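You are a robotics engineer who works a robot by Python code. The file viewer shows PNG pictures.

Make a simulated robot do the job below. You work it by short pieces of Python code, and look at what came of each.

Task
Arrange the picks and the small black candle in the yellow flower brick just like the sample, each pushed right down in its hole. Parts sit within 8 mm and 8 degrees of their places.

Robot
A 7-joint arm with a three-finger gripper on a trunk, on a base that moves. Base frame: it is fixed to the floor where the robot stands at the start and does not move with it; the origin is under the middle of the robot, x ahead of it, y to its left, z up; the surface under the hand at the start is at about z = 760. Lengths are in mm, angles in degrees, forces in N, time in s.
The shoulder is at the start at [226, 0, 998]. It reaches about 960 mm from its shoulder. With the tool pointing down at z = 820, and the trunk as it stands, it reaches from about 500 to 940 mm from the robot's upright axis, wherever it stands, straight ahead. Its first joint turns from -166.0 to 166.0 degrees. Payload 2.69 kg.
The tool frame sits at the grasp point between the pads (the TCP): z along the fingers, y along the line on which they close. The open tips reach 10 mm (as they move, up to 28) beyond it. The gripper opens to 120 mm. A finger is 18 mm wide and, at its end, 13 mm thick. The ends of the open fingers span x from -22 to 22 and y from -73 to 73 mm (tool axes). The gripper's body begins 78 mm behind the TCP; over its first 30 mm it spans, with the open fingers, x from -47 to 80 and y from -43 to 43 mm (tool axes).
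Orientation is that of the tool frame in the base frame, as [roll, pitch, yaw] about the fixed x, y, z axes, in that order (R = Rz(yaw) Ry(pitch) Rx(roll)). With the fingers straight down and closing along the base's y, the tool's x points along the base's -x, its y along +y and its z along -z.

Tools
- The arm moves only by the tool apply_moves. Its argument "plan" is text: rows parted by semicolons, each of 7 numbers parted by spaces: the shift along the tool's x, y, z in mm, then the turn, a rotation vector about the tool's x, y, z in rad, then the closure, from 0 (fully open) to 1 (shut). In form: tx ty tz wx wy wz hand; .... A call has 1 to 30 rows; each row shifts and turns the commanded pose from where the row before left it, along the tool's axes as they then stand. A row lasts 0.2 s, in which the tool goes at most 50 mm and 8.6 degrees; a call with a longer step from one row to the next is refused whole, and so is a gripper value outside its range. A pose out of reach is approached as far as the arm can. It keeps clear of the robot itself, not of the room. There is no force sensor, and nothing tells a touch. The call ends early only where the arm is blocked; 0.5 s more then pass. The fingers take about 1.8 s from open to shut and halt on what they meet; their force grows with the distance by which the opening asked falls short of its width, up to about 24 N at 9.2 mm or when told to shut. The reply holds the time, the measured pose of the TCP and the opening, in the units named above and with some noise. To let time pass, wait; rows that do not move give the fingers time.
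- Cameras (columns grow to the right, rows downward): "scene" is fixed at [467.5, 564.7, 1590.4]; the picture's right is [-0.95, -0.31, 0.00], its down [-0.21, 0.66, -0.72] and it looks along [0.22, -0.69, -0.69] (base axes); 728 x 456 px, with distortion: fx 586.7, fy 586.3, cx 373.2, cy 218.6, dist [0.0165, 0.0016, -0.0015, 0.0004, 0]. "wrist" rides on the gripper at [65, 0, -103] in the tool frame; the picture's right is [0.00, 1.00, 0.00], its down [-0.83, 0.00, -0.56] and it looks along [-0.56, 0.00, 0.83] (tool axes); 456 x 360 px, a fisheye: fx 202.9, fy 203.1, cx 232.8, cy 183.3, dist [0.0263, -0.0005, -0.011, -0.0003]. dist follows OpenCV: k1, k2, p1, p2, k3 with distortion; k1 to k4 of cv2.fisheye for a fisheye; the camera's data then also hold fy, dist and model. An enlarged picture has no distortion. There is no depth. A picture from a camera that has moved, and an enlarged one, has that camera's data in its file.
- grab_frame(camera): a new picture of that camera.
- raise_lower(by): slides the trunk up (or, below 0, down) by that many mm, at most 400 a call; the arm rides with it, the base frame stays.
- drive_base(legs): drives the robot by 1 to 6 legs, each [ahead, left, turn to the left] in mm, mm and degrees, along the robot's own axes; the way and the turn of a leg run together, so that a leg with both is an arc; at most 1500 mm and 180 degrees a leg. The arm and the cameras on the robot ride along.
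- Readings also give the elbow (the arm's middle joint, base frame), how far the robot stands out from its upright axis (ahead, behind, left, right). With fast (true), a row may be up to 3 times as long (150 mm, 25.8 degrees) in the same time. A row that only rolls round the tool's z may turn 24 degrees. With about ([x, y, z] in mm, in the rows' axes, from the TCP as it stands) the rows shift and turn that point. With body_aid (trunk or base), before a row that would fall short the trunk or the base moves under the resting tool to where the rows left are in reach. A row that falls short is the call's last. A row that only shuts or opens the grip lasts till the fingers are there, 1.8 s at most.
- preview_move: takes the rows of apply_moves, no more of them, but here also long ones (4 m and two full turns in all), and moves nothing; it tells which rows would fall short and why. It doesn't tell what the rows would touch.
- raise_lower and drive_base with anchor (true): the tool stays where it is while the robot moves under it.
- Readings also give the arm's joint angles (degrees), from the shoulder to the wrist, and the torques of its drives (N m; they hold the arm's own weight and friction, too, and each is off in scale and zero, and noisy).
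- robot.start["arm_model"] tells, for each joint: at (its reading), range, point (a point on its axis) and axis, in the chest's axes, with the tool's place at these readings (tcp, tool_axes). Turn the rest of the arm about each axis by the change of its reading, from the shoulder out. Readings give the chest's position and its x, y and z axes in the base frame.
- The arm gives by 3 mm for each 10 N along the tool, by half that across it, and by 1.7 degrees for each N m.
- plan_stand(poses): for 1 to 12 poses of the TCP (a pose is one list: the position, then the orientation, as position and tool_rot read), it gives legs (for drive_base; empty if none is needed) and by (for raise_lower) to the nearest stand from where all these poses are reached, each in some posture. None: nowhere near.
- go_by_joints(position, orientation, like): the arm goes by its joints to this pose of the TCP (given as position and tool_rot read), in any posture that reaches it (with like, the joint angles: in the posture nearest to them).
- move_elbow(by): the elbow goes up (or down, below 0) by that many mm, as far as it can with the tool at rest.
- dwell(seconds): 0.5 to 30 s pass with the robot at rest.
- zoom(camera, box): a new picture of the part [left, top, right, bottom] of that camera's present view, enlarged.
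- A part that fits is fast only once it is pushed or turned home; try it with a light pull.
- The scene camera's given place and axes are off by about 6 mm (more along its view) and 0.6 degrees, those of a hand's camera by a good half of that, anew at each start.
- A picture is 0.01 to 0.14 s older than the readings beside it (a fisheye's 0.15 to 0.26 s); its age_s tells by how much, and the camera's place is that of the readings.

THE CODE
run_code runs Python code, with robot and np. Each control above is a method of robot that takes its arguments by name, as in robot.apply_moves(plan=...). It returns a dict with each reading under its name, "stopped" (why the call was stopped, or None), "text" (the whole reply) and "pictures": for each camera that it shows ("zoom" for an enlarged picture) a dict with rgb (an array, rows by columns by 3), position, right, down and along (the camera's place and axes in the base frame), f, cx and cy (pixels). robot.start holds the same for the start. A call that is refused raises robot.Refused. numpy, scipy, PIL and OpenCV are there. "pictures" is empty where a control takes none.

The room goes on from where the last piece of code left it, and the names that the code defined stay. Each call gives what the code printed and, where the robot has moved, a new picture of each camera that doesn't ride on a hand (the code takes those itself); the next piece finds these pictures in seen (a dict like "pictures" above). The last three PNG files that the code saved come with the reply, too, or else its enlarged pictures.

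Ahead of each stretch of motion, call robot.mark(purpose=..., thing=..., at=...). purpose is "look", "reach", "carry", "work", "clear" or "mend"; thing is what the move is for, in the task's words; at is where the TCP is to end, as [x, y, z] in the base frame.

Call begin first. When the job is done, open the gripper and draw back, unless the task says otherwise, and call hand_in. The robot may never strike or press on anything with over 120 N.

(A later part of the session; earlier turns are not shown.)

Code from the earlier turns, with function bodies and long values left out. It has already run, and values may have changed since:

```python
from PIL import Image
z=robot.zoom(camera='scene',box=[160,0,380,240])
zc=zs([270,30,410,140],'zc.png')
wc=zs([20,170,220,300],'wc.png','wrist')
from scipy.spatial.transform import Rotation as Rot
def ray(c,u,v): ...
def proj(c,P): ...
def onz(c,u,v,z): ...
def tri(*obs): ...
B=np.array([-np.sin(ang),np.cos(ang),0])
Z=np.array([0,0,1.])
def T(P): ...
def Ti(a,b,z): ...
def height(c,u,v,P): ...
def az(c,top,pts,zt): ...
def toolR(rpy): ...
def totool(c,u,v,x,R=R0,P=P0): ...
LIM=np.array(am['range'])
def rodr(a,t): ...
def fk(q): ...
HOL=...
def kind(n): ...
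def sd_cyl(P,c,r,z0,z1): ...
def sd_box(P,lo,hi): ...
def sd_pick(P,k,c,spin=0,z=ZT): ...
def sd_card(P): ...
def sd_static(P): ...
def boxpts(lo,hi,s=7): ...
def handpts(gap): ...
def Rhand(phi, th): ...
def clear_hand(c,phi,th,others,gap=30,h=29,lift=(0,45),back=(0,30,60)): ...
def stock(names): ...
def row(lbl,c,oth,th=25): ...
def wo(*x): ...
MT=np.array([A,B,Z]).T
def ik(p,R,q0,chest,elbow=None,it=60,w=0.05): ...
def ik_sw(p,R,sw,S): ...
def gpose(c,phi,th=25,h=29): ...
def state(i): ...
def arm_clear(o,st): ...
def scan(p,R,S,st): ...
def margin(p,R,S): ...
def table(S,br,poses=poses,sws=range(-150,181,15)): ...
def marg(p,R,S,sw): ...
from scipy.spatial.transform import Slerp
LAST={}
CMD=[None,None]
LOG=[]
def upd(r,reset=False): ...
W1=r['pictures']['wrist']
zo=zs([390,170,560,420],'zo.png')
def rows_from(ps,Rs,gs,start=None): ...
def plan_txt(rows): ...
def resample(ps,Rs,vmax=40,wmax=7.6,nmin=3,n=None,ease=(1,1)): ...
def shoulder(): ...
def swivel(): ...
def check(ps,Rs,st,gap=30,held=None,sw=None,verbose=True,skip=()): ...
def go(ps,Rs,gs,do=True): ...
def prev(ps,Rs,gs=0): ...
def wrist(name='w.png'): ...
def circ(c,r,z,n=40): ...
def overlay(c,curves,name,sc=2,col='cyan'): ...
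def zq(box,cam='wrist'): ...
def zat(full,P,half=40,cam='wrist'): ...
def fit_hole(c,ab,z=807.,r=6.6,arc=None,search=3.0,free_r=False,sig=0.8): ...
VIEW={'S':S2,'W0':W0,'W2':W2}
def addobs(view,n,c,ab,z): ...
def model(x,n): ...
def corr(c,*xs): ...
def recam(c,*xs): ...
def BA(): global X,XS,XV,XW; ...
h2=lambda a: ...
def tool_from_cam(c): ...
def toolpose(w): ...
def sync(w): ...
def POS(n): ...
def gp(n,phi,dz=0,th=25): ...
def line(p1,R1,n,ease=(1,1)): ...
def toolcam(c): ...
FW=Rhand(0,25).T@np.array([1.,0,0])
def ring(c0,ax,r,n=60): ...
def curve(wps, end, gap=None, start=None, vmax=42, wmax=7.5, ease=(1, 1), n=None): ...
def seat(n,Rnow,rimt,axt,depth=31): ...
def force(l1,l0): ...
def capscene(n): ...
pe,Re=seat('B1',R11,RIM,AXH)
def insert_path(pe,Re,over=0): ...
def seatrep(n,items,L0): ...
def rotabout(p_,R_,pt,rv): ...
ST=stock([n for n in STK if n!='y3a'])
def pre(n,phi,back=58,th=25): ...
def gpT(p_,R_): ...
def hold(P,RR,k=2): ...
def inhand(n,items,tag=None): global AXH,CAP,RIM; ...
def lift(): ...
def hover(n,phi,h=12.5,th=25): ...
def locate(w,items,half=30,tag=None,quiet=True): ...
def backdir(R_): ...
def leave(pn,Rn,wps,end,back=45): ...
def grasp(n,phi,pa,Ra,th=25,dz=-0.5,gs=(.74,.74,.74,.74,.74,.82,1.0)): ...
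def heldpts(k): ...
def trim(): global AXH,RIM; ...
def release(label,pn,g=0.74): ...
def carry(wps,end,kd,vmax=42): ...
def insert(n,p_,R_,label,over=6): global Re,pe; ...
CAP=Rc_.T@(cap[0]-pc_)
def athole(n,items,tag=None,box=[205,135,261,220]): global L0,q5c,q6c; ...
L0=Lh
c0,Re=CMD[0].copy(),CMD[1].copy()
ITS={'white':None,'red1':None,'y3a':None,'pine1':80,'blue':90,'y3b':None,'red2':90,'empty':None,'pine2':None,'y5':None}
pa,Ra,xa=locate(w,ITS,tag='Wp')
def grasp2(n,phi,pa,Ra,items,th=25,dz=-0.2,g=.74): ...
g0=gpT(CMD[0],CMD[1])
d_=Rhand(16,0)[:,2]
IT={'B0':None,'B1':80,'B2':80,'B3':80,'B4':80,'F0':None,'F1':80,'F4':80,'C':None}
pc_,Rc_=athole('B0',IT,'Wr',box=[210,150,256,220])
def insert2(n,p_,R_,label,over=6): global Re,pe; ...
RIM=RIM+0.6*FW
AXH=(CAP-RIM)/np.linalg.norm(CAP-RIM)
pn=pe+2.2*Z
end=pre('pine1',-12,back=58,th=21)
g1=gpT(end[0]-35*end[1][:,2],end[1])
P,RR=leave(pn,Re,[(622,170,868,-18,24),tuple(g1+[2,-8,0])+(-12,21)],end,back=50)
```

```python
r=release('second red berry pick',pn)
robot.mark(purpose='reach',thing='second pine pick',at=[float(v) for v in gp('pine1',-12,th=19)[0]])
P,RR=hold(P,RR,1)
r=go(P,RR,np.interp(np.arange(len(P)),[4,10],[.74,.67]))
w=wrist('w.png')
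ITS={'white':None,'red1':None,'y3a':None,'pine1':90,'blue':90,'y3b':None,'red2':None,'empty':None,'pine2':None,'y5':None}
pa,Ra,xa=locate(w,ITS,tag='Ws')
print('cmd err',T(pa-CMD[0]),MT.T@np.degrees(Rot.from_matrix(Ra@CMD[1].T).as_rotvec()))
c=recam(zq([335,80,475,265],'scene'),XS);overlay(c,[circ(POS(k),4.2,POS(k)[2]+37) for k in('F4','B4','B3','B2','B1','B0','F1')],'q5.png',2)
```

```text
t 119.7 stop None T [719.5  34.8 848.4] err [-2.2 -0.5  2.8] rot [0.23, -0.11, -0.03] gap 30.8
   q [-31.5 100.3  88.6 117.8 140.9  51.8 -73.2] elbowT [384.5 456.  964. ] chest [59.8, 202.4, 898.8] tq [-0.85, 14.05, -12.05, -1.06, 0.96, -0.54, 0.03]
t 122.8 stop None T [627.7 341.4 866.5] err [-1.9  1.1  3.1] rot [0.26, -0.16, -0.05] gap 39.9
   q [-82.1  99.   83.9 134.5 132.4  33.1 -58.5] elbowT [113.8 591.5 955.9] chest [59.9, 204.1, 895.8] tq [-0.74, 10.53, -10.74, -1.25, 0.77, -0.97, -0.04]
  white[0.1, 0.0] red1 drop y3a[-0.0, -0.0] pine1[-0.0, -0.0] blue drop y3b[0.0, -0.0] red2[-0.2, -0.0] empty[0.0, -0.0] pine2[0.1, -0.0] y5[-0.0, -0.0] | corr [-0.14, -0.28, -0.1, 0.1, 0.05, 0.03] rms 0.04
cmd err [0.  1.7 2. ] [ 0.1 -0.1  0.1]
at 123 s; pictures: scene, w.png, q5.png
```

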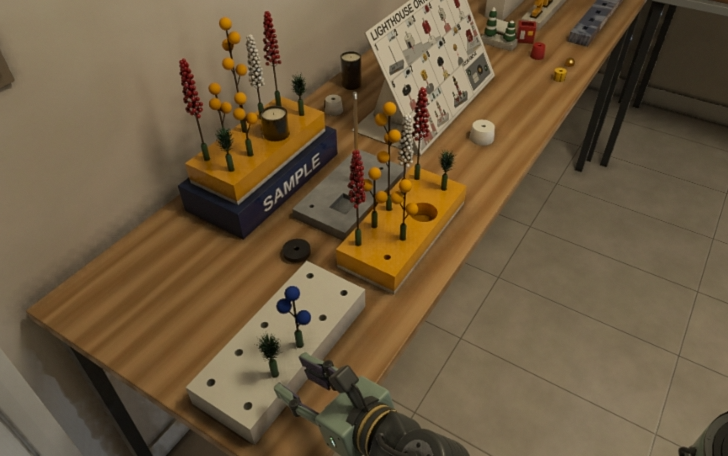

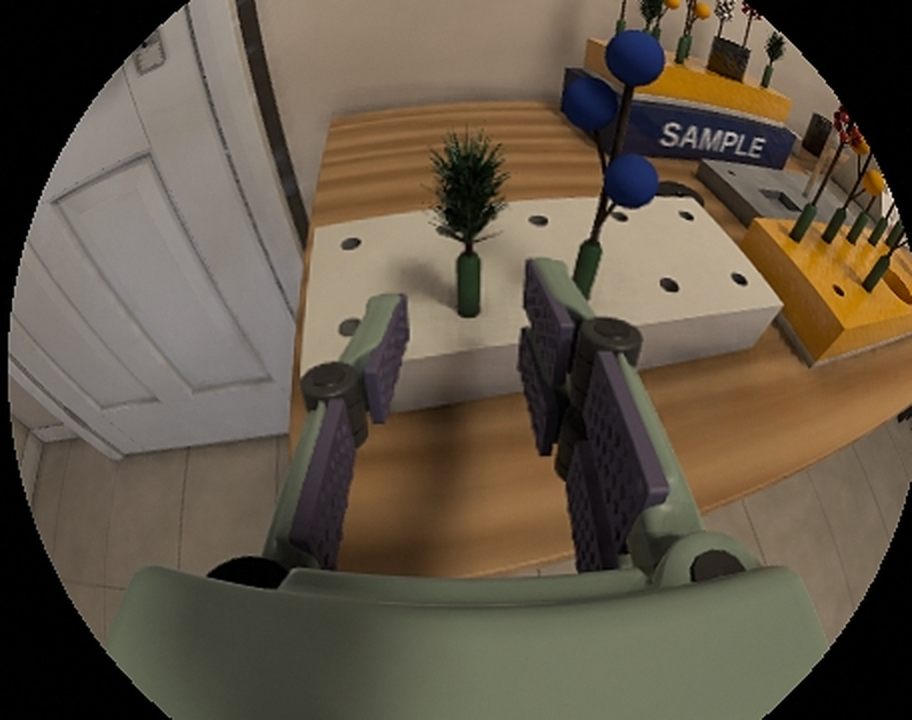

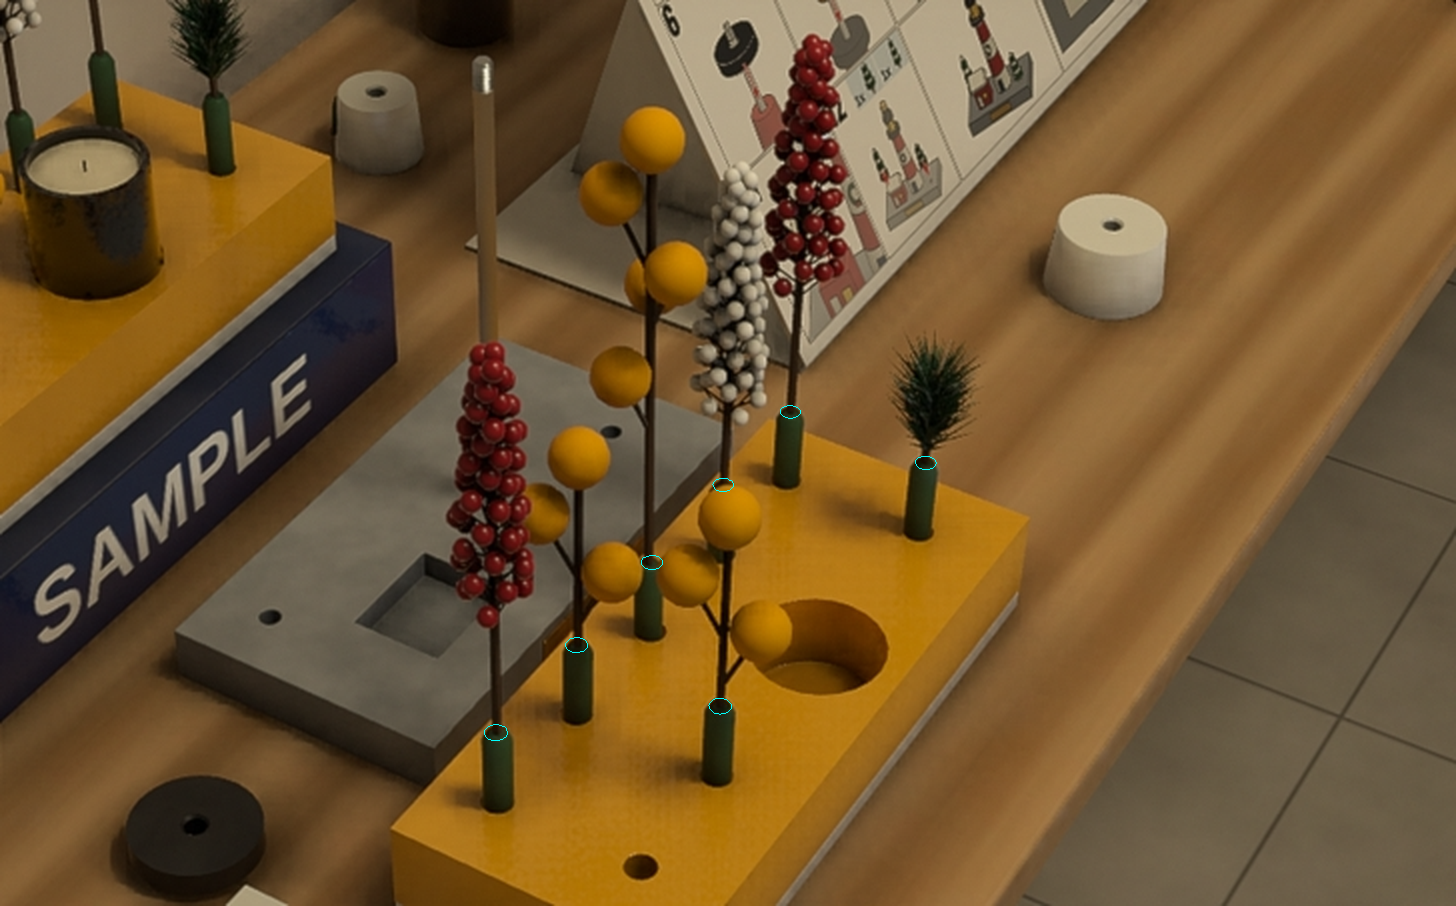

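```python
def grasp2(n,phi,pa,Ra,items,th=25,dz=0.0,g=.74):
    CMD[0],CMD[1]=pa,Ra;pg,Rg=gp(n,phi,dz=dz,th=th)
    P,RR=hold(*line(pg,Rg,5),2)
    go(P,RR,[g]*5+[g+.04,g+.08])
    w=wrist(None);p_,R_,x_=locate(w,items);e=pg-p_;print('before closing',T(e))
    assert np.linalg.norm(e)<5
    c=CMD[0]+(0.7*e if np.linalg.norm(e)>1.3 else 0)
    go([c,c],[Rg,Rg],[.84,1.0]);CMD[0]=pg
grasp2('pine1',-12,pa,Ra,ITS,th=19,g=.67)
pb,Rb=inhand('pine1',{k:v for k,v in ITS.items() if k!='pine1'},'Wt');trim()
del ST['pine1']
end=hover('F0',-20,h=13.5,th=19)
P,RR=carry([(630,335,895),(625,180,897),(640,60,895)],end,'pine',vmax=38)
for p_,R_ in zip(P[::2],RR[::2]): print(gpT(p_,R_),ik_sw(p_,R_,80,shoulder())[0][0])
```

```text
t 125.2 stop None T [680.9 327.8 841.1] err [-1.4 -1.3  0.7] rot [0.04, 0.2, -0.1] gap 30.0
   q [-72.7  92.4  87.7 127.7 141.4  35.3 -59.8] elbowT [173.2 589.6 910.2] chest [59.4, 203.1, 897.8] tq [-1.24, 12.6, -11.9, 0.26, 0.71, -1.11, 0.03]
  white[0.0, 0.0] red1 drop y3a[0.0, -0.0] pine1 drop blue drop y3b[0.0, 0.0] red2[-0.2, 0.0] empty[0.0, 0.0] pine2[0.0, -0.0] y5[0.0, -0.1] | corr [-0.51, -0.66, -0.18, 0.07, -0.06, -0.0] rms 0.03
before closing [-0.2  0.7 -1.5]
t 126.1 stop None T [680.9 327.4 840.5] err [-1.3 -2.1  1.1] rot [0.34, -0.28, -0.16] gap 11.9
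   q [-72.8  91.8  87.8 127.8 142.3  35.5 -59.7] elbowT [173.4 589.4 910.2] chest [59.4, 203.1, 897.8] tq [-0.96, 12.4, -11.36, 0.15, 0.71, -1.43, 0.07]
  white[0.0, 0.0] red1 drop y3a[0.0, -0.0] blue[0.0, 0.0] y3b[-0.0, 0.0] red2 drop empty[-0.1, 0.0] pine2[-0.0, -0.0] y5[0.0, -0.0] | corr [0.09, -1.19, -0.2, 0.09, -0.11, -0.06] rms 0.02
cmd err [ 0.1 -0.4 -0.4] [ 0.1 -0.2 -0. ]
rim,cap in tool [-53.3  -0.3  38.4] [10.1 -0.4 16.8]
clear: [(('held', 'brick'), (8.9, 11)), (('held', 'F1'), (14.1, 11)), (('hand', 'F1'), (15.5, 11)), (('held', 'holder'), (17.3, 0)), (('hand', 'blue'), (20.1, 0)), (('held', 'B0'), (21.9, 11)), (('held', 'blue'), (22.1, 0)), (('hand', 'B0'), (31.4, 11))]
rows 19 max 35.8 1.1
every row is in reach
[701.3 325.  837.7] [-72.3 100.5  91.3 127.2 147.1  30.5 -71.5]
[701.3 325.  863.7] [-72.7 102.2  87.8 126.7 140.5  30.8 -67.8]
[701.3 325.  887.7] [-73.1 103.7  84.7 126.  134.4  31.1 -64.3]
[665.9 323.5 891.4] [-78.7 104.   82.7 131.4 132.7  30.2 -63.4]
[628.2 267.7 895.8] [-78.2 104.2  78.9 140.2 136.1  37.  -70.7]
[627.2 195.8 896.5] [-66.7 104.2  77.9 142.6 140.4  48.9 -78.6]
[632.  124.1 896.1] [-52.7 104.2  78.5 141.4 143.   59.8 -83.6]
[652.7  56.  889.3] [-39.  103.8  82.  135.6 146.2  65.1 -86. ]
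[674.7  29.2 880.2] [-33.8 103.2  84.9 130.7 148.5  63.7 -86. ]
[674.7  29.2 880.2] [-33.8 103.2  84.9 130.7 148.5  63.7 -86. ]
at 126 s; pictures: scene, q6.png
```

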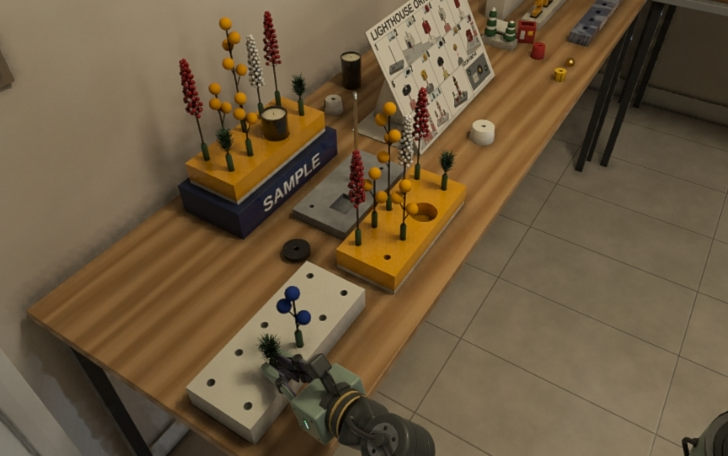

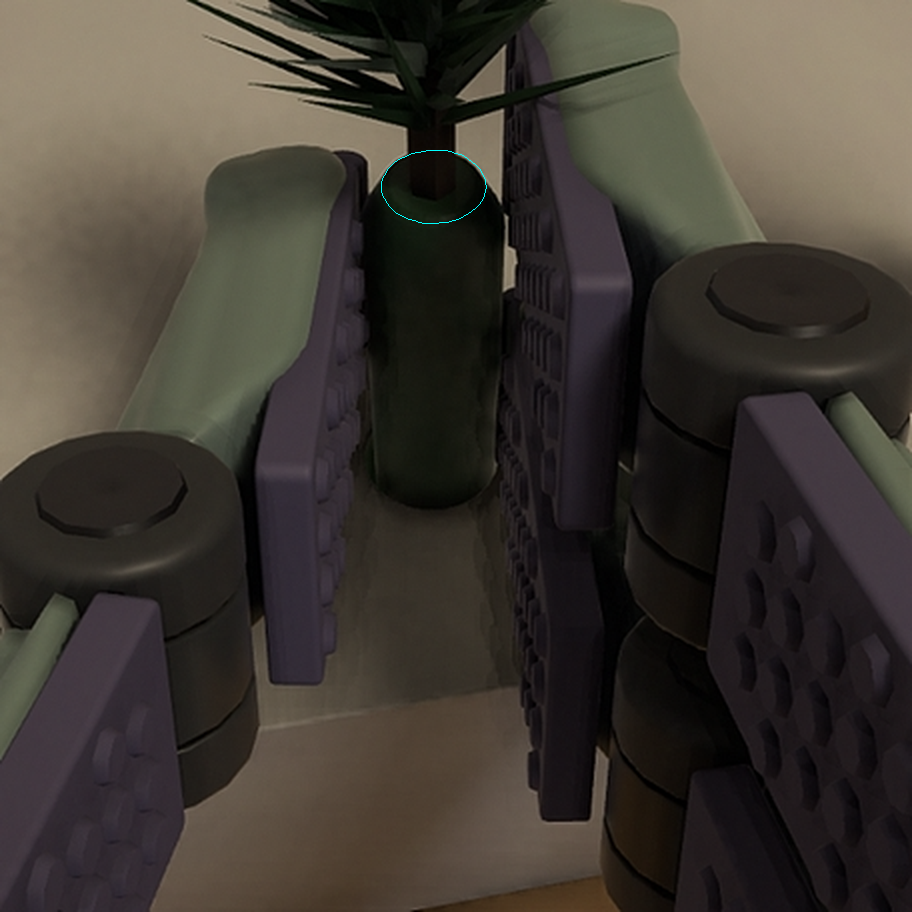

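```python
end=(end[0]+1.5*B,end[1])
P,RR=carry([(630,335,895),(625,180,897),(642,62,895)],end,'pine',vmax=36)
robot.mark(purpose='carry',thing='second pine pick',at=[float(v) for v in gp('F0',-20,th=19)[0]])
P,RR=hold(P,RR,1)
r=go(P,RR,1.0)
IT={'B0':80,'B1':80,'B2':80,'B3':80,'B4':80,'F0':None,'F1':80,'F4':80,'C':None}
pc_,Rc_=athole('F0',IT,'Wu',box=[210,150,256,224])
```

```text
clear: [(('held', 'brick'), (8.9, 11)), (('held', 'F1'), (15.5, 11)), (('hand', 'F1'), (16.8, 11)), (('held', 'holder'), (17.3, 0)), (('hand', 'blue'), (20.1, 0)), (('held', 'blue'), (22.1, 0)), (('held', 'B0'), (22.1, 11)), (('hand', 'B0'), (31.8, 11))]
rows 19 max 35.6 1.1
every row is in reach
t 130.2 stop None T [655.2  36.  885.6] err [-1.2 -1.4 -1.1] rot [0.09, -0.07, 0.15] gap 11.9
   q [-34.  101.1  84.2 131.3 148.9  65.2 -84.4] elbowT [377.4 467.3 972.6] chest [59.8, 203.3, 898.4] tq [-1.41, 11.86, -10.6, -1.15, 1.33, -0.11, 0.01]
  B0 drop B1 drop B2[0.3, 0.2] B3 drop B4[-0.2, 0.1] F0[-0.1, -0.0] F1 drop F4[0.0, 0.1] C[0.0, -0.0] | corr [1.25, -1.85, 0.86, 0.06, 0.09, 0.01] rms 0.11
rim [ 0.4 -0.1 12.9] cap [ 0.4 -0.  79.9] cmd err [ 0.4 -1.6 -0.6] [-0.1  0.   0.1]
at 130 s; pictures: scene, q6.png, q5.png
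```

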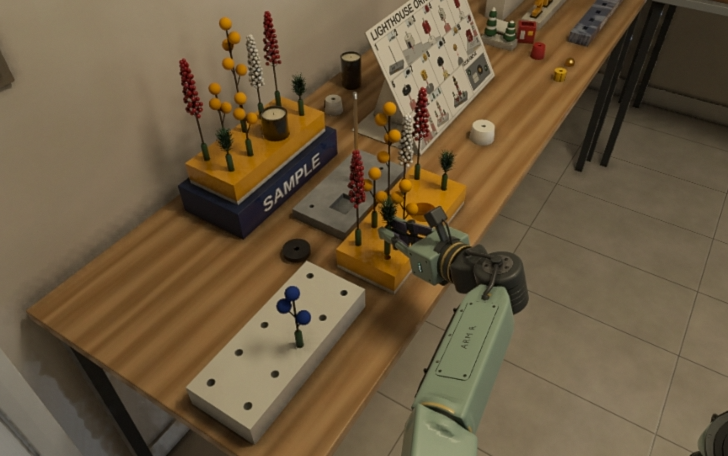

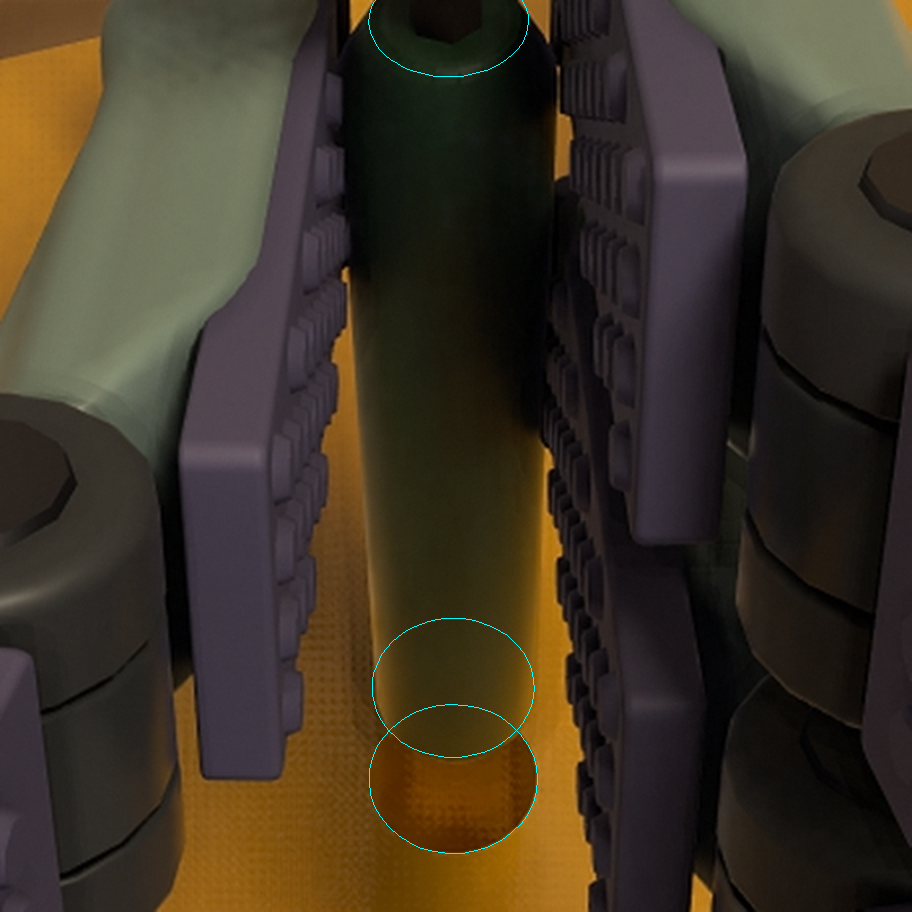

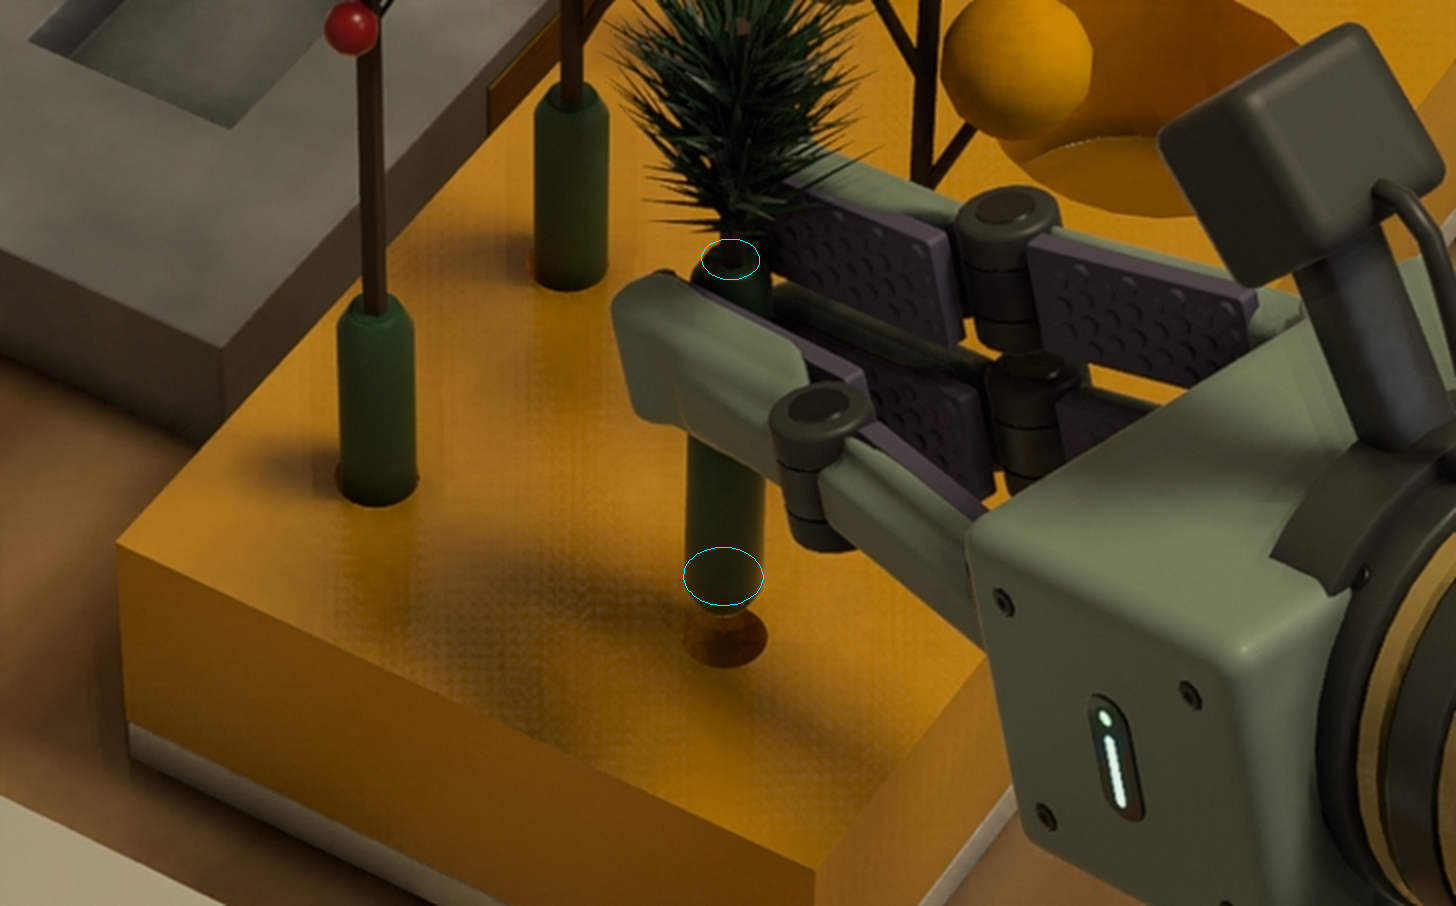

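```python
ok=insert2('F0',pc_,Rc_,'second pine pick')
pd_,Rd_=seatrep('F0',IT,L0)
ST['F0']=('pine',HOL['F0'],0)
print(robot.zoom(camera='scene',box=[340,0,520,170])['text'])
```

```text
t 131.4 stop None T [654.3  35.4 868.8] err [-2.1 -0.3 -1.4] rot [0.18, -0.21, 0.11] gap 11.9
   q [-33.5  99.3  86.3 131.7 151.9  65.8 -85. ] elbowT [377.8 466.5 958.3] chest [59.8, 203.4, 898.4] tq [-0.49, 11.94, -11.19, -0.68, 1.35, -0.45, -0.05]
entry force [-0.6 -1.2  0.5]
t 132.7 stop None T [653.   36.6 841.6] err [-3.4  0.8  4.7] rot [-0.01, -1.1, -0.01] gap 11.9
   q [-33.3  96.6  90.1 132.5 158.1  66.2 -86.7] elbowT [381.4 465.8 936.9] chest [60.3, 204.4, 896.2] tq [-0.15, 8.45, -3.23, 0.94, -1.36, -0.74, -0.09]
  B0[-0.2, 0.0] B1[0.0, -0.0] B2[0.1, -0.0] B3[0.1, -0.1] B4[-0.0, -0.0] F0 drop F1 drop F4[-0.1, 0.1] C drop | corr [1.28, -2.03, 0.73, -0.13, -0.06, 0.04] rms 0.04
cap [-1.6 -0.4 36.9] rim [ -0.5  -0.5 -30.2] cmd err [-1.5 -0.4  5.8] rot [-0.1 -1.   0.1]
force (array([ -0.7,  -2.7, -12.9]), array([-0.4, -0.2,  0.6,  0.3,  0.2, -0.1, -0.1]))
2.68 times; it has an f, cx and cy of its own
at 133 s; pictures: scene, q6.png, q5.png
```

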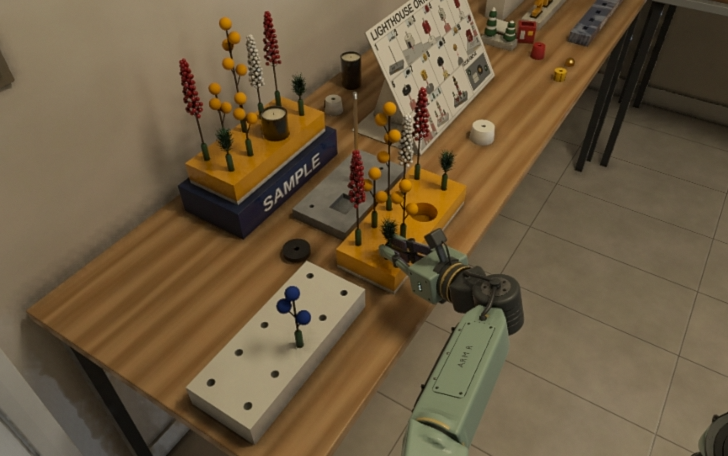

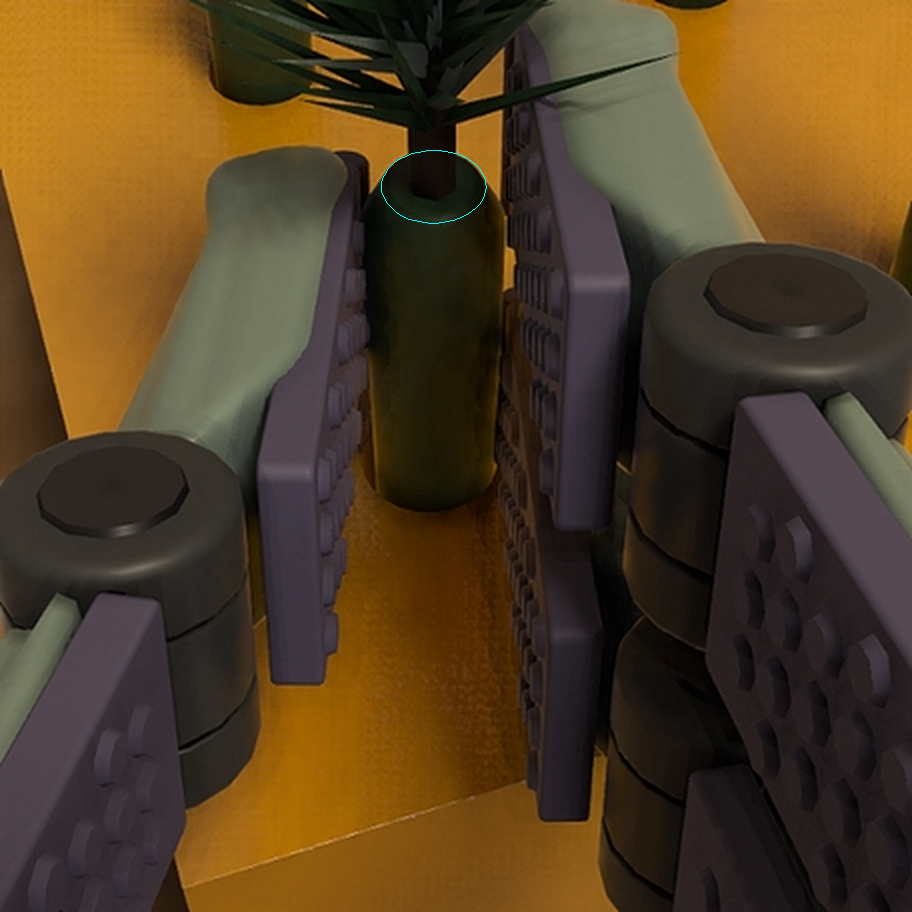

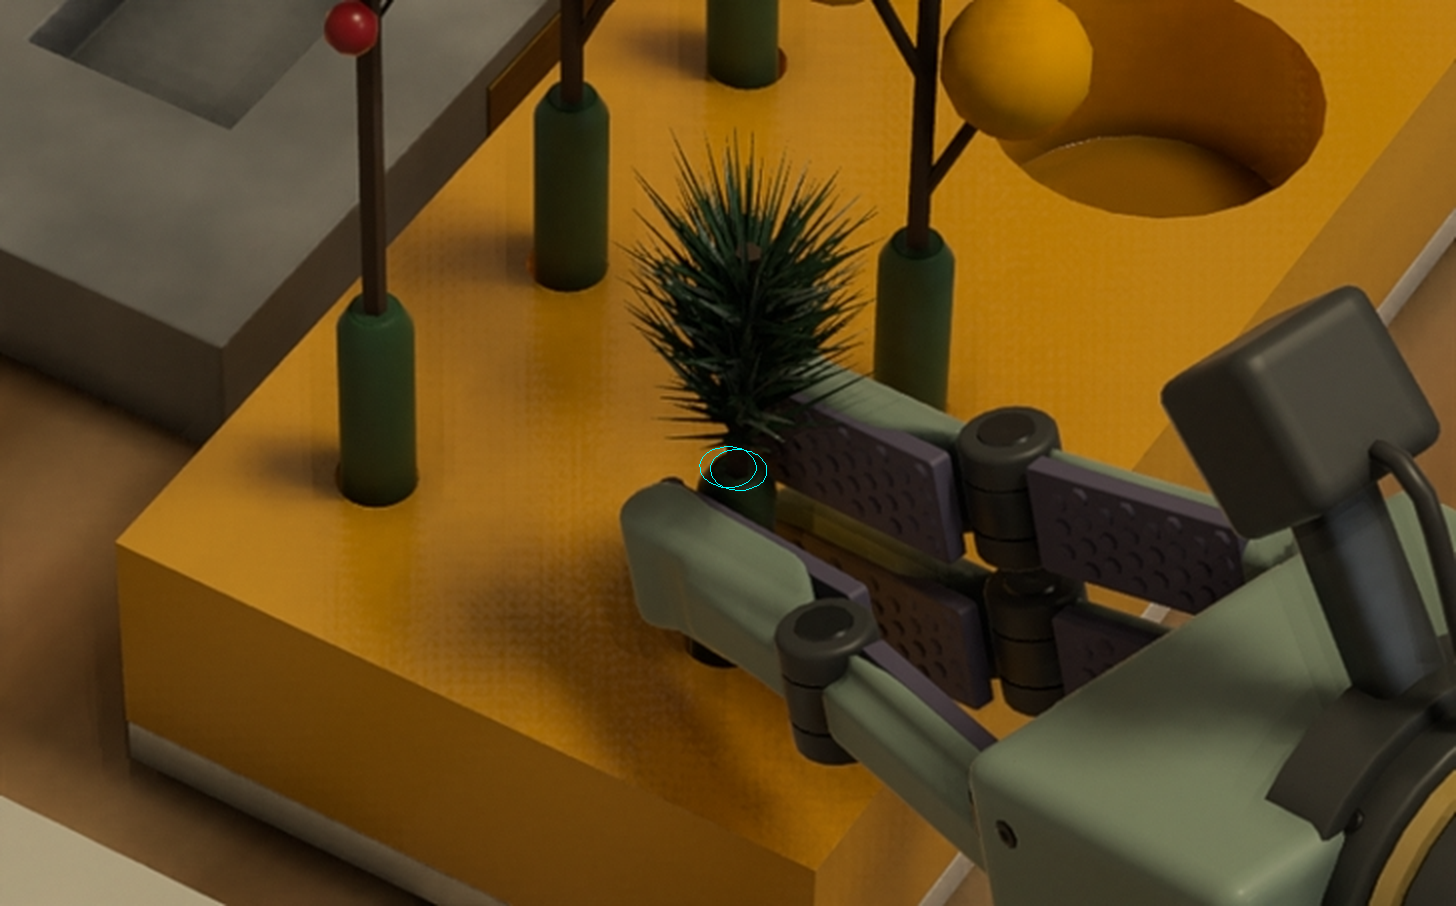

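```python
zcc=recam(zc,XS)
print('card TL',T(tri((zcc,467,11),(recam(wc,XW),120,152))[0]))
Wq=VIEW['Wd'];Wqc=recam(Wq,XW)
for q in [(860,268),(815,218),(790,172),(800,180),(890,320)]: print(q,T(onz(Wqc,q[0]/2,q[1]/2,0)))
print('table back',T(onz(zcc,215,285,760)),T(onz(zcc,365,175,760)))
Wac=recam(VIEW['W2'],XW)
for q in [(145,414),(260,405),(370,398)]: print('door/floor',T(onz(Wac,q[0]/2,q[1]/2,0)))
def boxl(lo,hi,p_,R_):
    C=np.array([[x,y,z] for x in (lo[0],hi[0]) for y in (lo[1],hi[1]) for z in (lo[2],hi[2])],float)
    return [C[[i,j]]@R_.T+p_ for i in range(8) for j in range(i+1,8) if bin(i^j).count('1')==1]
p1_,R1_=toolpose(W1)
overlay(recam(zo,XS),boxl([-35,-43,-125],[35,43,-78],p1_,R1_)+boxl([-58,-20,-150],[-35,20,-105],p1_,R1_),'q5.png',2)
c=recam(zq([380,200,560,400],'scene'),XS)
t_,R_,pts,axs=fk(np.array(LAST['joint angles']));CA=np.array(LAST['chest axes']).T;pts=pts@CA.T+LAST['chest position'];axs=axs@CA.T
off=pd_-(CA@t_+LAST['chest position']);Wc_=pts[5]+off;Rf=np.array([axs[5],np.cross(axs[4],axs[5]),axs[4]]).T
overlay(c,boxl([-35,-43,-125],[35,43,-78],pd_,Rd_)+boxl([-58,-20,-150],[-35,20,-105],pd_,Rd_)+boxl([-31,-35,-220],[31,35,-40],Wc_,Rf)+[np.array([Wc_+s*axs[5]+42*(np.cos(a)*Rf[:,1]+np.sin(a)*Rf[:,2]) for a in np.linspace(0,6.3,30)]) for s in(-42,42)],'q6.png',2)
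```

```text
card TL [ 935.8 -323.5 1028. ]
(860, 268) [-1038.6 -1268.5     0. ]
(815, 218) [ -801.1 -1583.1     0. ]
(790, 172) [ -810.6 -2112.      0. ]
(800, 180) [ -875.  -2052.5     0. ]
(890, 320) [-1141.5  -934.1     0. ]
table back [1164.1 -385.8  760. ] [1157.6 -549.4  760. ]
door/floor [1106.7 1368.5    0. ]
door/floor [1095.6  922.4    0. ]
door/floor [1079.2  592.3    0. ]
at 133 s; pictures: q5.png, q6.png
```

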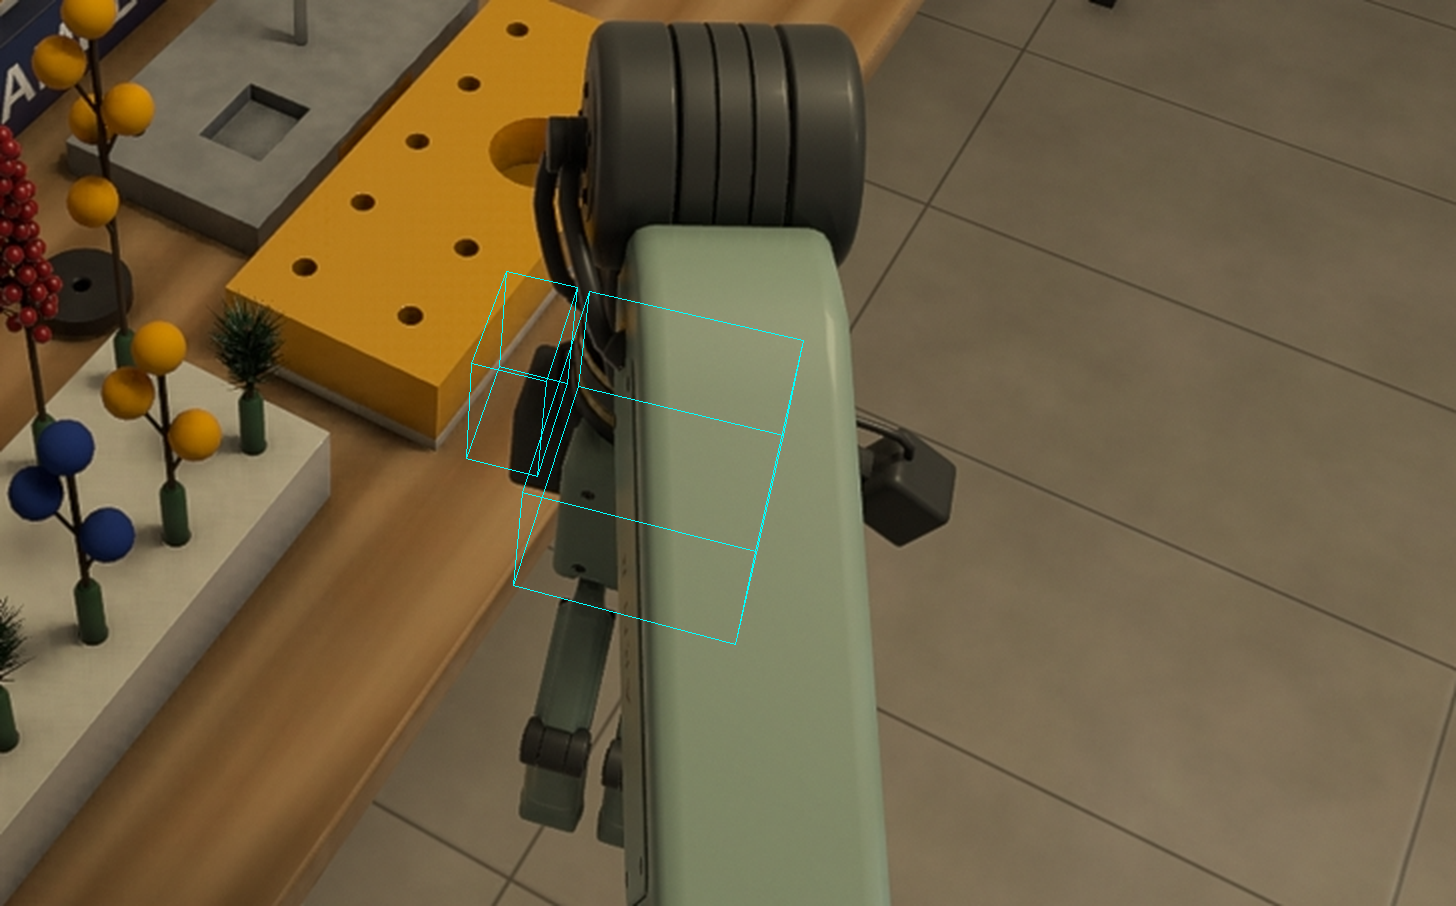

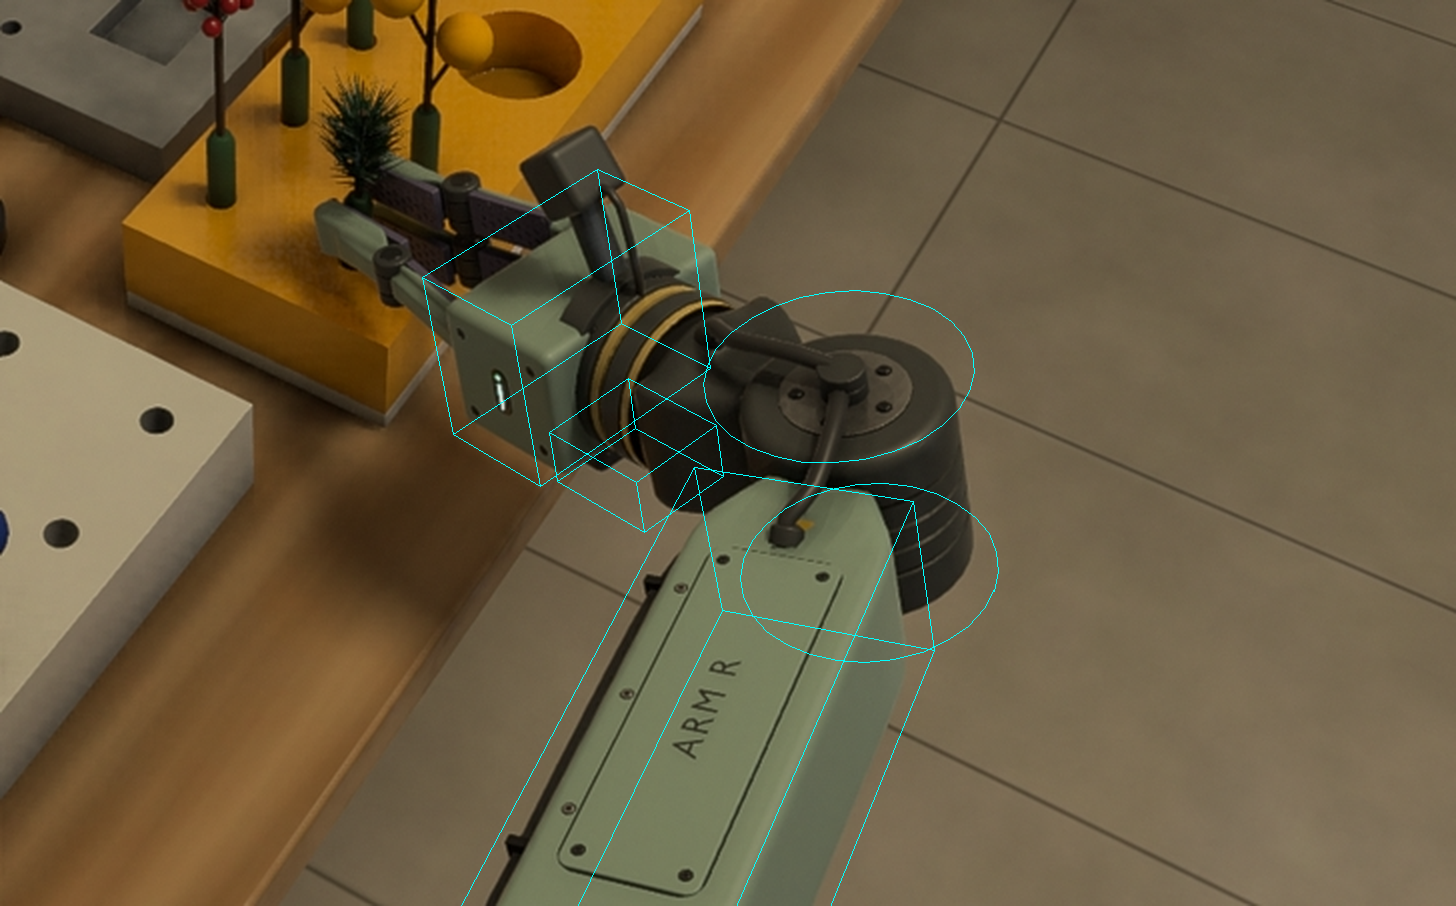

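```python
def handpts(gap):
    h=gap/2; ext=28-18*(gap/120)**2.5
    out=[boxpts([-28,-43,-128],[28,43,-78]),boxpts([28,-18,-135],[84,18,-82]),boxpts([-49,-24,-138],[-28,24,-92]),boxpts([-36,-36,-200],[36,36,-128])]
    for s,w in((-1,12),(1,25)):
        y=sorted([s*h,s*(h+14)]); out.append(boxpts([-min(w,22),y[0],ext-40],[min(w,22),y[1],ext],5))
        for t in np.linspace(0,1,8):
            yc=s*((h+5)*(1-t)+30*t); zc=(ext-58)*(1-t)-80*t
            out.append(boxpts([-w,yc-11,zc-9],[w,yc+11,zc+9],9))
        out.append(boxpts([-w,y[0],ext-60],[w,y[1],ext-40],7))
    return np.vstack(out)
HP={g:handpts(g) for g in (12,31,54,66,76)}
def sd_card(P):
    p0=np.array([783,762.]);p1=np.array([937,1029.]);u=(p1-p0)/np.linalg.norm(p1-p0);Q=P[:,[0,2]]-p0
    X=np.stack([Q@u,P[:,1],Q@np.array([-u[1],u[0]])],1)
    return np.minimum(sd_box(X,[0,-738,-5],[309,-320,2]),sd_box(P,[850,-640,760],[982,-420,900]))
def sd_static(P):
    return dict(table=sd_box(P,[560,-1500,720],[1164,428,760]),brick=sd_box(P,[634,-232,760],[764,65,810.4]),holder=sd_box(P,[670,110,760],[800,412,808]),pin=sd_cyl(P,(856,-153),4,760,1001),
      plate=sd_box(P,[768,-240,760],[900,12,782]),sample=np.minimum(sd_box(P,[964,-240,760],[1135,98,876]),sd_box(P,[994,-218,873],[1116,65,1114])),card=sd_card(P),wall=1162-P[:,0],white2=sd_cyl(P,(688,-456),27,760,802),white3=sd_cyl(P,(1066,-378),26,760,799))
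def Rcand(psi,t):
    p=np.radians(psi);t=np.radians(t);h=np.array([np.cos(p),np.sin(p),0])
    z=h*np.sin(t)-Z*np.cos(t);x=-(h*np.cos(t)+Z*np.sin(t));return MT@np.array([x,np.cross(z,x),z]).T
CAND=np.array([1095.2,-510,845.3]);ZC=10.;DEP=15.
def cpose(top,psi,t):
    R=Rcand(psi,t);return MT@(np.array(top)-DEP*Z)-ZC*R[:,2],R
CSEAT=POS('C')+[0,0,52]
def hclear(p_,R_,g,st,skip=()):
    if g not in HP:HP[g]=handpts(g)
    P=(HP[g]@R_.T+p_)@MT;ds={n:d.min() for n,d in sd_static(P).items()}
    for n,(k,cc,sp) in st.items(): ds[n]=sd_pick(P,k,cc,sp).min()
    return [(n,int(d)) for n,d in sorted(ds.items(),key=lambda x:x[1]) if n not in skip][:3]
def arm_clear(o,st):
    _,E,Wp,ua,fa=o; S_=E-0
    P=np.array([T(Wp-fa*t) for t in np.linspace(0,360,37)]+[T(E)]+[T(E-ua*t) for t in np.linspace(0,340,12)]); r=np.r_[54,50,np.full(35,44),75,np.full(12,70)]
    best=min((float((d-r).min()),n) for n,d in sd_static(P).items())
    for n,(k,cc,sp) in st.items(): best=min(best,(float((sd_pick(P,k,cc,sp)-r).min()),n))
    return best
for t_ in (10,13,16,20):
    print(t_,'place',[min((hclear(*cpose(CSEAT+[0,0,dz],psi,t_),g,ST,('brick',))[0] for dz,g in((0,66),(20,54),(45,54))),key=lambda x:x[1]) for psi in(-15,0,15)],'pick',[hclear(*cpose(CAND,psi,t_),76,ST) for psi in(0,)])
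for Sa,Sb in [(400,-560),(440,-560),(470,-560),(440,-480),(470,-480),(440,-640)]:
    S=Ti(Sa,Sb,1034);print(Sa,Sb)
    for nm,ps_ in [('pick',cpose(CAND,0,15)),('high',cpose(CAND+[-60,0,290],0,15)),('place',cpose(CSEAT,0,15)),('front',cpose(CSEAT+[-70,0,50],0,15))]:
        out=[]
        for sw in (20,30,40,50,60,75,90,105):
            o=ik_sw(*ps_,sw,S)
            if o is None: out.append('-');continue
            q=o[0][0];m=np.minimum(q-LIM[:,0],LIM[:,1]-q);out.append('%d:%d/j%d c%d'%(sw,m.min(),m.argmin()+1,arm_clear(o,ST)[0]))
        o=ik_sw(*ps_,55,S)
        print('  ',nm,' '.join(out),np.round(o[0][0]) if o else '')
```

```text
10 place [('B2', 10), ('B2', 9), ('B3', 12)] pick [[('card', 15), ('wall', 36), ('table', 54)]]
13 place [('B2', 13), ('B2', 13), ('F4', 13)] pick [[('card', 10), ('wall', 42), ('table', 53)]]
16 place [('B2', 16), ('F4', 17), ('F4', 13)] pick [[('card', 5), ('wall', 42), ('table', 52)]]
20 place [('F1', 17), ('F4', 17), ('F4', 13)] pick [[('card', 0), ('wall', 41), ('table', 51)]]
400 -560
   pick 20:-8/j3 c35 30:1/j2 c32 40:5/j2 c28 50:10/j2 c23 60:15/j2 c16 75:22/j7 c3 90:22/j7 c-12 105:20/j7 c-28 [-21. 111. 118.  69.  65.  60. 153.]
   high 20:-22/j2 c136 30:-19/j2 c136 40:-15/j2 c136 50:-10/j2 c136 60:-6/j2 c136 75:1/j2 c136 90:8/j2 c136 105:5/j6 c136 [-26. 132. 105.  60.  51.  86. 161.]
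   place 20:-19/j2 c73 30:-13/j2 c73 40:-7/j2 c73 50:0/j2 c73 60:6/j2 c73 75:7/j7 c73 90:4/j7 c73 105:4/j7 c73 [-101.  121.  108.  104.   56.   53. -156.]
   front 20:-25/j2 c157 30:-19/j2 c157 40:-12/j2 c157 50:-5/j2 c157 60:2/j2 c157 75:14/j7 c157 90:10/j7 c157 105:8/j7 c157 [-114.  125.  101.  108.   50.   58. -148.]
440 -560
   pick 20:-6/j2 c40 30:-3/j2 c38 40:1/j2 c34 50:6/j2 c28 60:12/j2 c21 75:21/j2 c6 90:28/j7 c-12 105:25/j6 c-32 [-27. 114. 116.  81.  69.  58. 147.]
   high 20:-29/j2 c136 30:-24/j2 c136 40:-19/j2 c136 50:-13/j2 c136 60:-8/j2 c136 75:0/j2 c136 90:9/j2 c136 105:3/j6 c123 [-35. 135.  98.  72.  51.  84. 156.]
   place 20:-20/j2 c73 30:-15/j2 c73 40:-8/j2 c73 50:-1/j2 c73 60:6/j2 c73 75:10/j7 c73 90:7/j7 c73 105:6/j7 c73 [-107.  121.  107.  108.   55.   53. -153.]
   front 20:-26/j2 c157 30:-20/j2 c157 40:-13/j2 c157 50:-5/j2 c157 60:2/j2 c157 75:14/j2 c157 90:13/j7 c157 105:11/j7 c157 [-120.  126.  100.  110.   49.   58. -144.]
470 -560
   pick 20:-10/j2 c43 30:-6/j2 c41 40:-1/j2 c37 50:4/j2 c32 60:11/j2 c25 75:21/j2 c8 90:31/j2 c-12 105:23/j6 c-35 [-31. 116. 114.  89.  71.  57. 143.]
   high 20:-33/j2 c136 30:-27/j2 c136 40:-21/j2 c136 50:-15/j2 c136 60:-9/j2 c136 75:0/j2 c136 90:9/j2 c136 105:2/j6 c105 [-42. 136.  92.  79.  50.  83. 154.]
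   place 20:-21/j2 c73 30:-15/j2 c73 40:-9/j2 c73 50:-1/j2 c73 60:6/j2 c73 75:13/j7 c73 90:10/j7 c73 105:8/j7 c73 [-111.  122.  107.  110.   55.   53. -150.]
   front 20:-27/j2 c157 30:-21/j2 c157 40:-13/j2 c157 50:-5/j2 c157 60:2/j2 c157 75:14/j2 c157 90:16/j7 c157 105:14/j7 c157 [-124.  126.  100.  111.   48.   58. -140.]
440 -480
   pick 20:-6/j2 c41 30:-3/j2 c39 40:1/j2 c36 50:6/j2 c31 60:12/j2 c24 75:21/j2 c8 90:31/j2 c-12 105:23/j6 c-35 [-20. 114. 116.  81.  71.  59. 138.]
   high 20:-29/j2 c136 30:-24/j2 c136 40:-19/j2 c136 50:-14/j2 c136 60:-8/j2 c136 75:0/j2 c136 90:9/j2 c127 105:2/j6 c96 [-27. 135.  97.  72.  53.  85. 148.]
   place 20:-27/j2 c73 30:-20/j2 c73 40:-12/j2 c73 50:-4/j2 c73 60:3/j7 c73 75:-1/j7 c73 90:-4/j7 c73 105:-4/j7 c73 [-112.  124.  102.  122.   61.   49. -165.]
   front 20:-33/j2 c157 30:-25/j2 c157 40:-16/j2 c157 50:-7/j2 c157 60:0/j2 c157 75:8/j7 c157 90:3/j7 c157 105:0/j7 c157 [-128.  128.   92.  125.   51.   54. -153.]
470 -480
   pick 20:-10/j2 c44 30:-6/j2 c42 40:-1/j2 c40 50:4/j2 c35 60:10/j2 c28 75:21/j2 c11 90:31/j2 c-13 105:22/j6 c-39 [-24. 116. 114.  89.  73.  58. 134.]
   high 20:-33/j2 c136 30:-27/j2 c136 40:-21/j2 c136 50:-15/j2 c136 60:-9/j2 c136 75:0/j2 c136 90:9/j2 c117 105:1/j6 c84 [-33. 136.  92.  80.  53.  84. 145.]
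   place 20:-28/j2 c73 30:-21/j2 c73 40:-13/j2 c73 50:-4/j2 c73 60:4/j2 c73 75:1/j7 c73 90:-1/j7 c73 105:-2/j7 c73 [-117.  124.  101.  124.   60.   49. -162.]
   front 20:-33/j2 c157 30:-25/j2 c157 40:-16/j2 c157 50:-8/j2 c157 60:0/j2 c157 75:12/j7 c157 90:7/j7 c157 105:4/j7 c157 [-133.  128.   91.  126.   50.   55. -149.]
440 -640
   pick 20:-6/j3 c38 30:-1/j2 c35 40:2/j2 c31 50:7/j2 c25 60:13/j2 c18 75:18/j7 c4 90:18/j7 c-11 105:17/j7 c-29 [-33. 114. 117.  77.  66.  58. 157.]
   high 20:-27/j2 c136 30:-23/j2 c136 40:-18/j2 c136 50:-13/j2 c136 60:-7/j2 c136 75:0/j2 c136 90:9/j2 c136 105:5/j6 c136 [-40. 134. 100.  68.  49.  84. 166.]
   place 20:-12/j2 c73 30:-8/j2 c73 40:-3/j2 c73 50:2/j2 c73 60:9/j2 c73 75:19/j2 c73 90:19/j7 c73 105:18/j7 c73 [-100.  118.  113.   90.   50.   58. -142.]
   front 20:-18/j2 c157 30:-14/j2 c157 40:-8/j2 c157 50:-1/j2 c157 60:5/j2 c157 75:15/j2 c157 90:24/j7 c157 105:19/j6 c157 [-111.  122.  108.   93.   46.   63. -135.]
at 133 s; pictures: none, as the robot has not moved
```

```python
s=robot.grab_frame(camera='scene')['pictures']['scene']
Image.fromarray(s['rgb']).resize((1456,912),Image.LANCZOS).save('s.png')
u,v=proj(recam(s,XS),Ti(1000,-510,850));print(u,v)
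z=zq([u-90,v-70,u+90,v+70],'scene');Image.fromarray(z['rgb']).save('z.png');print(z['rgb'].shape)
```

```text
382.3248059912179 63.90448264286604
Traceback (most recent call last):
  File "code88", line 4, in <module>
    z=zq([u-90,v-70,u+90,v+70],'scene');Image.fromarray(z['rgb']).save('z.png');print(z['rgb'].shape)
  File "code25", line 3, in zq
    def zq(box,cam='wrist'): return robot.zoom(camera=cam,box=[float(v) for v in box])['pictures']['zoom']
                                    ~~~~~~~~~~^^^^^^^^^^^^^^^^^^^^^^^^^^^^^^^^^^^^^^^^
Refused: -6.095517357133957 is not a number from 0 to 456
at 133 s; pictures: s.png
```

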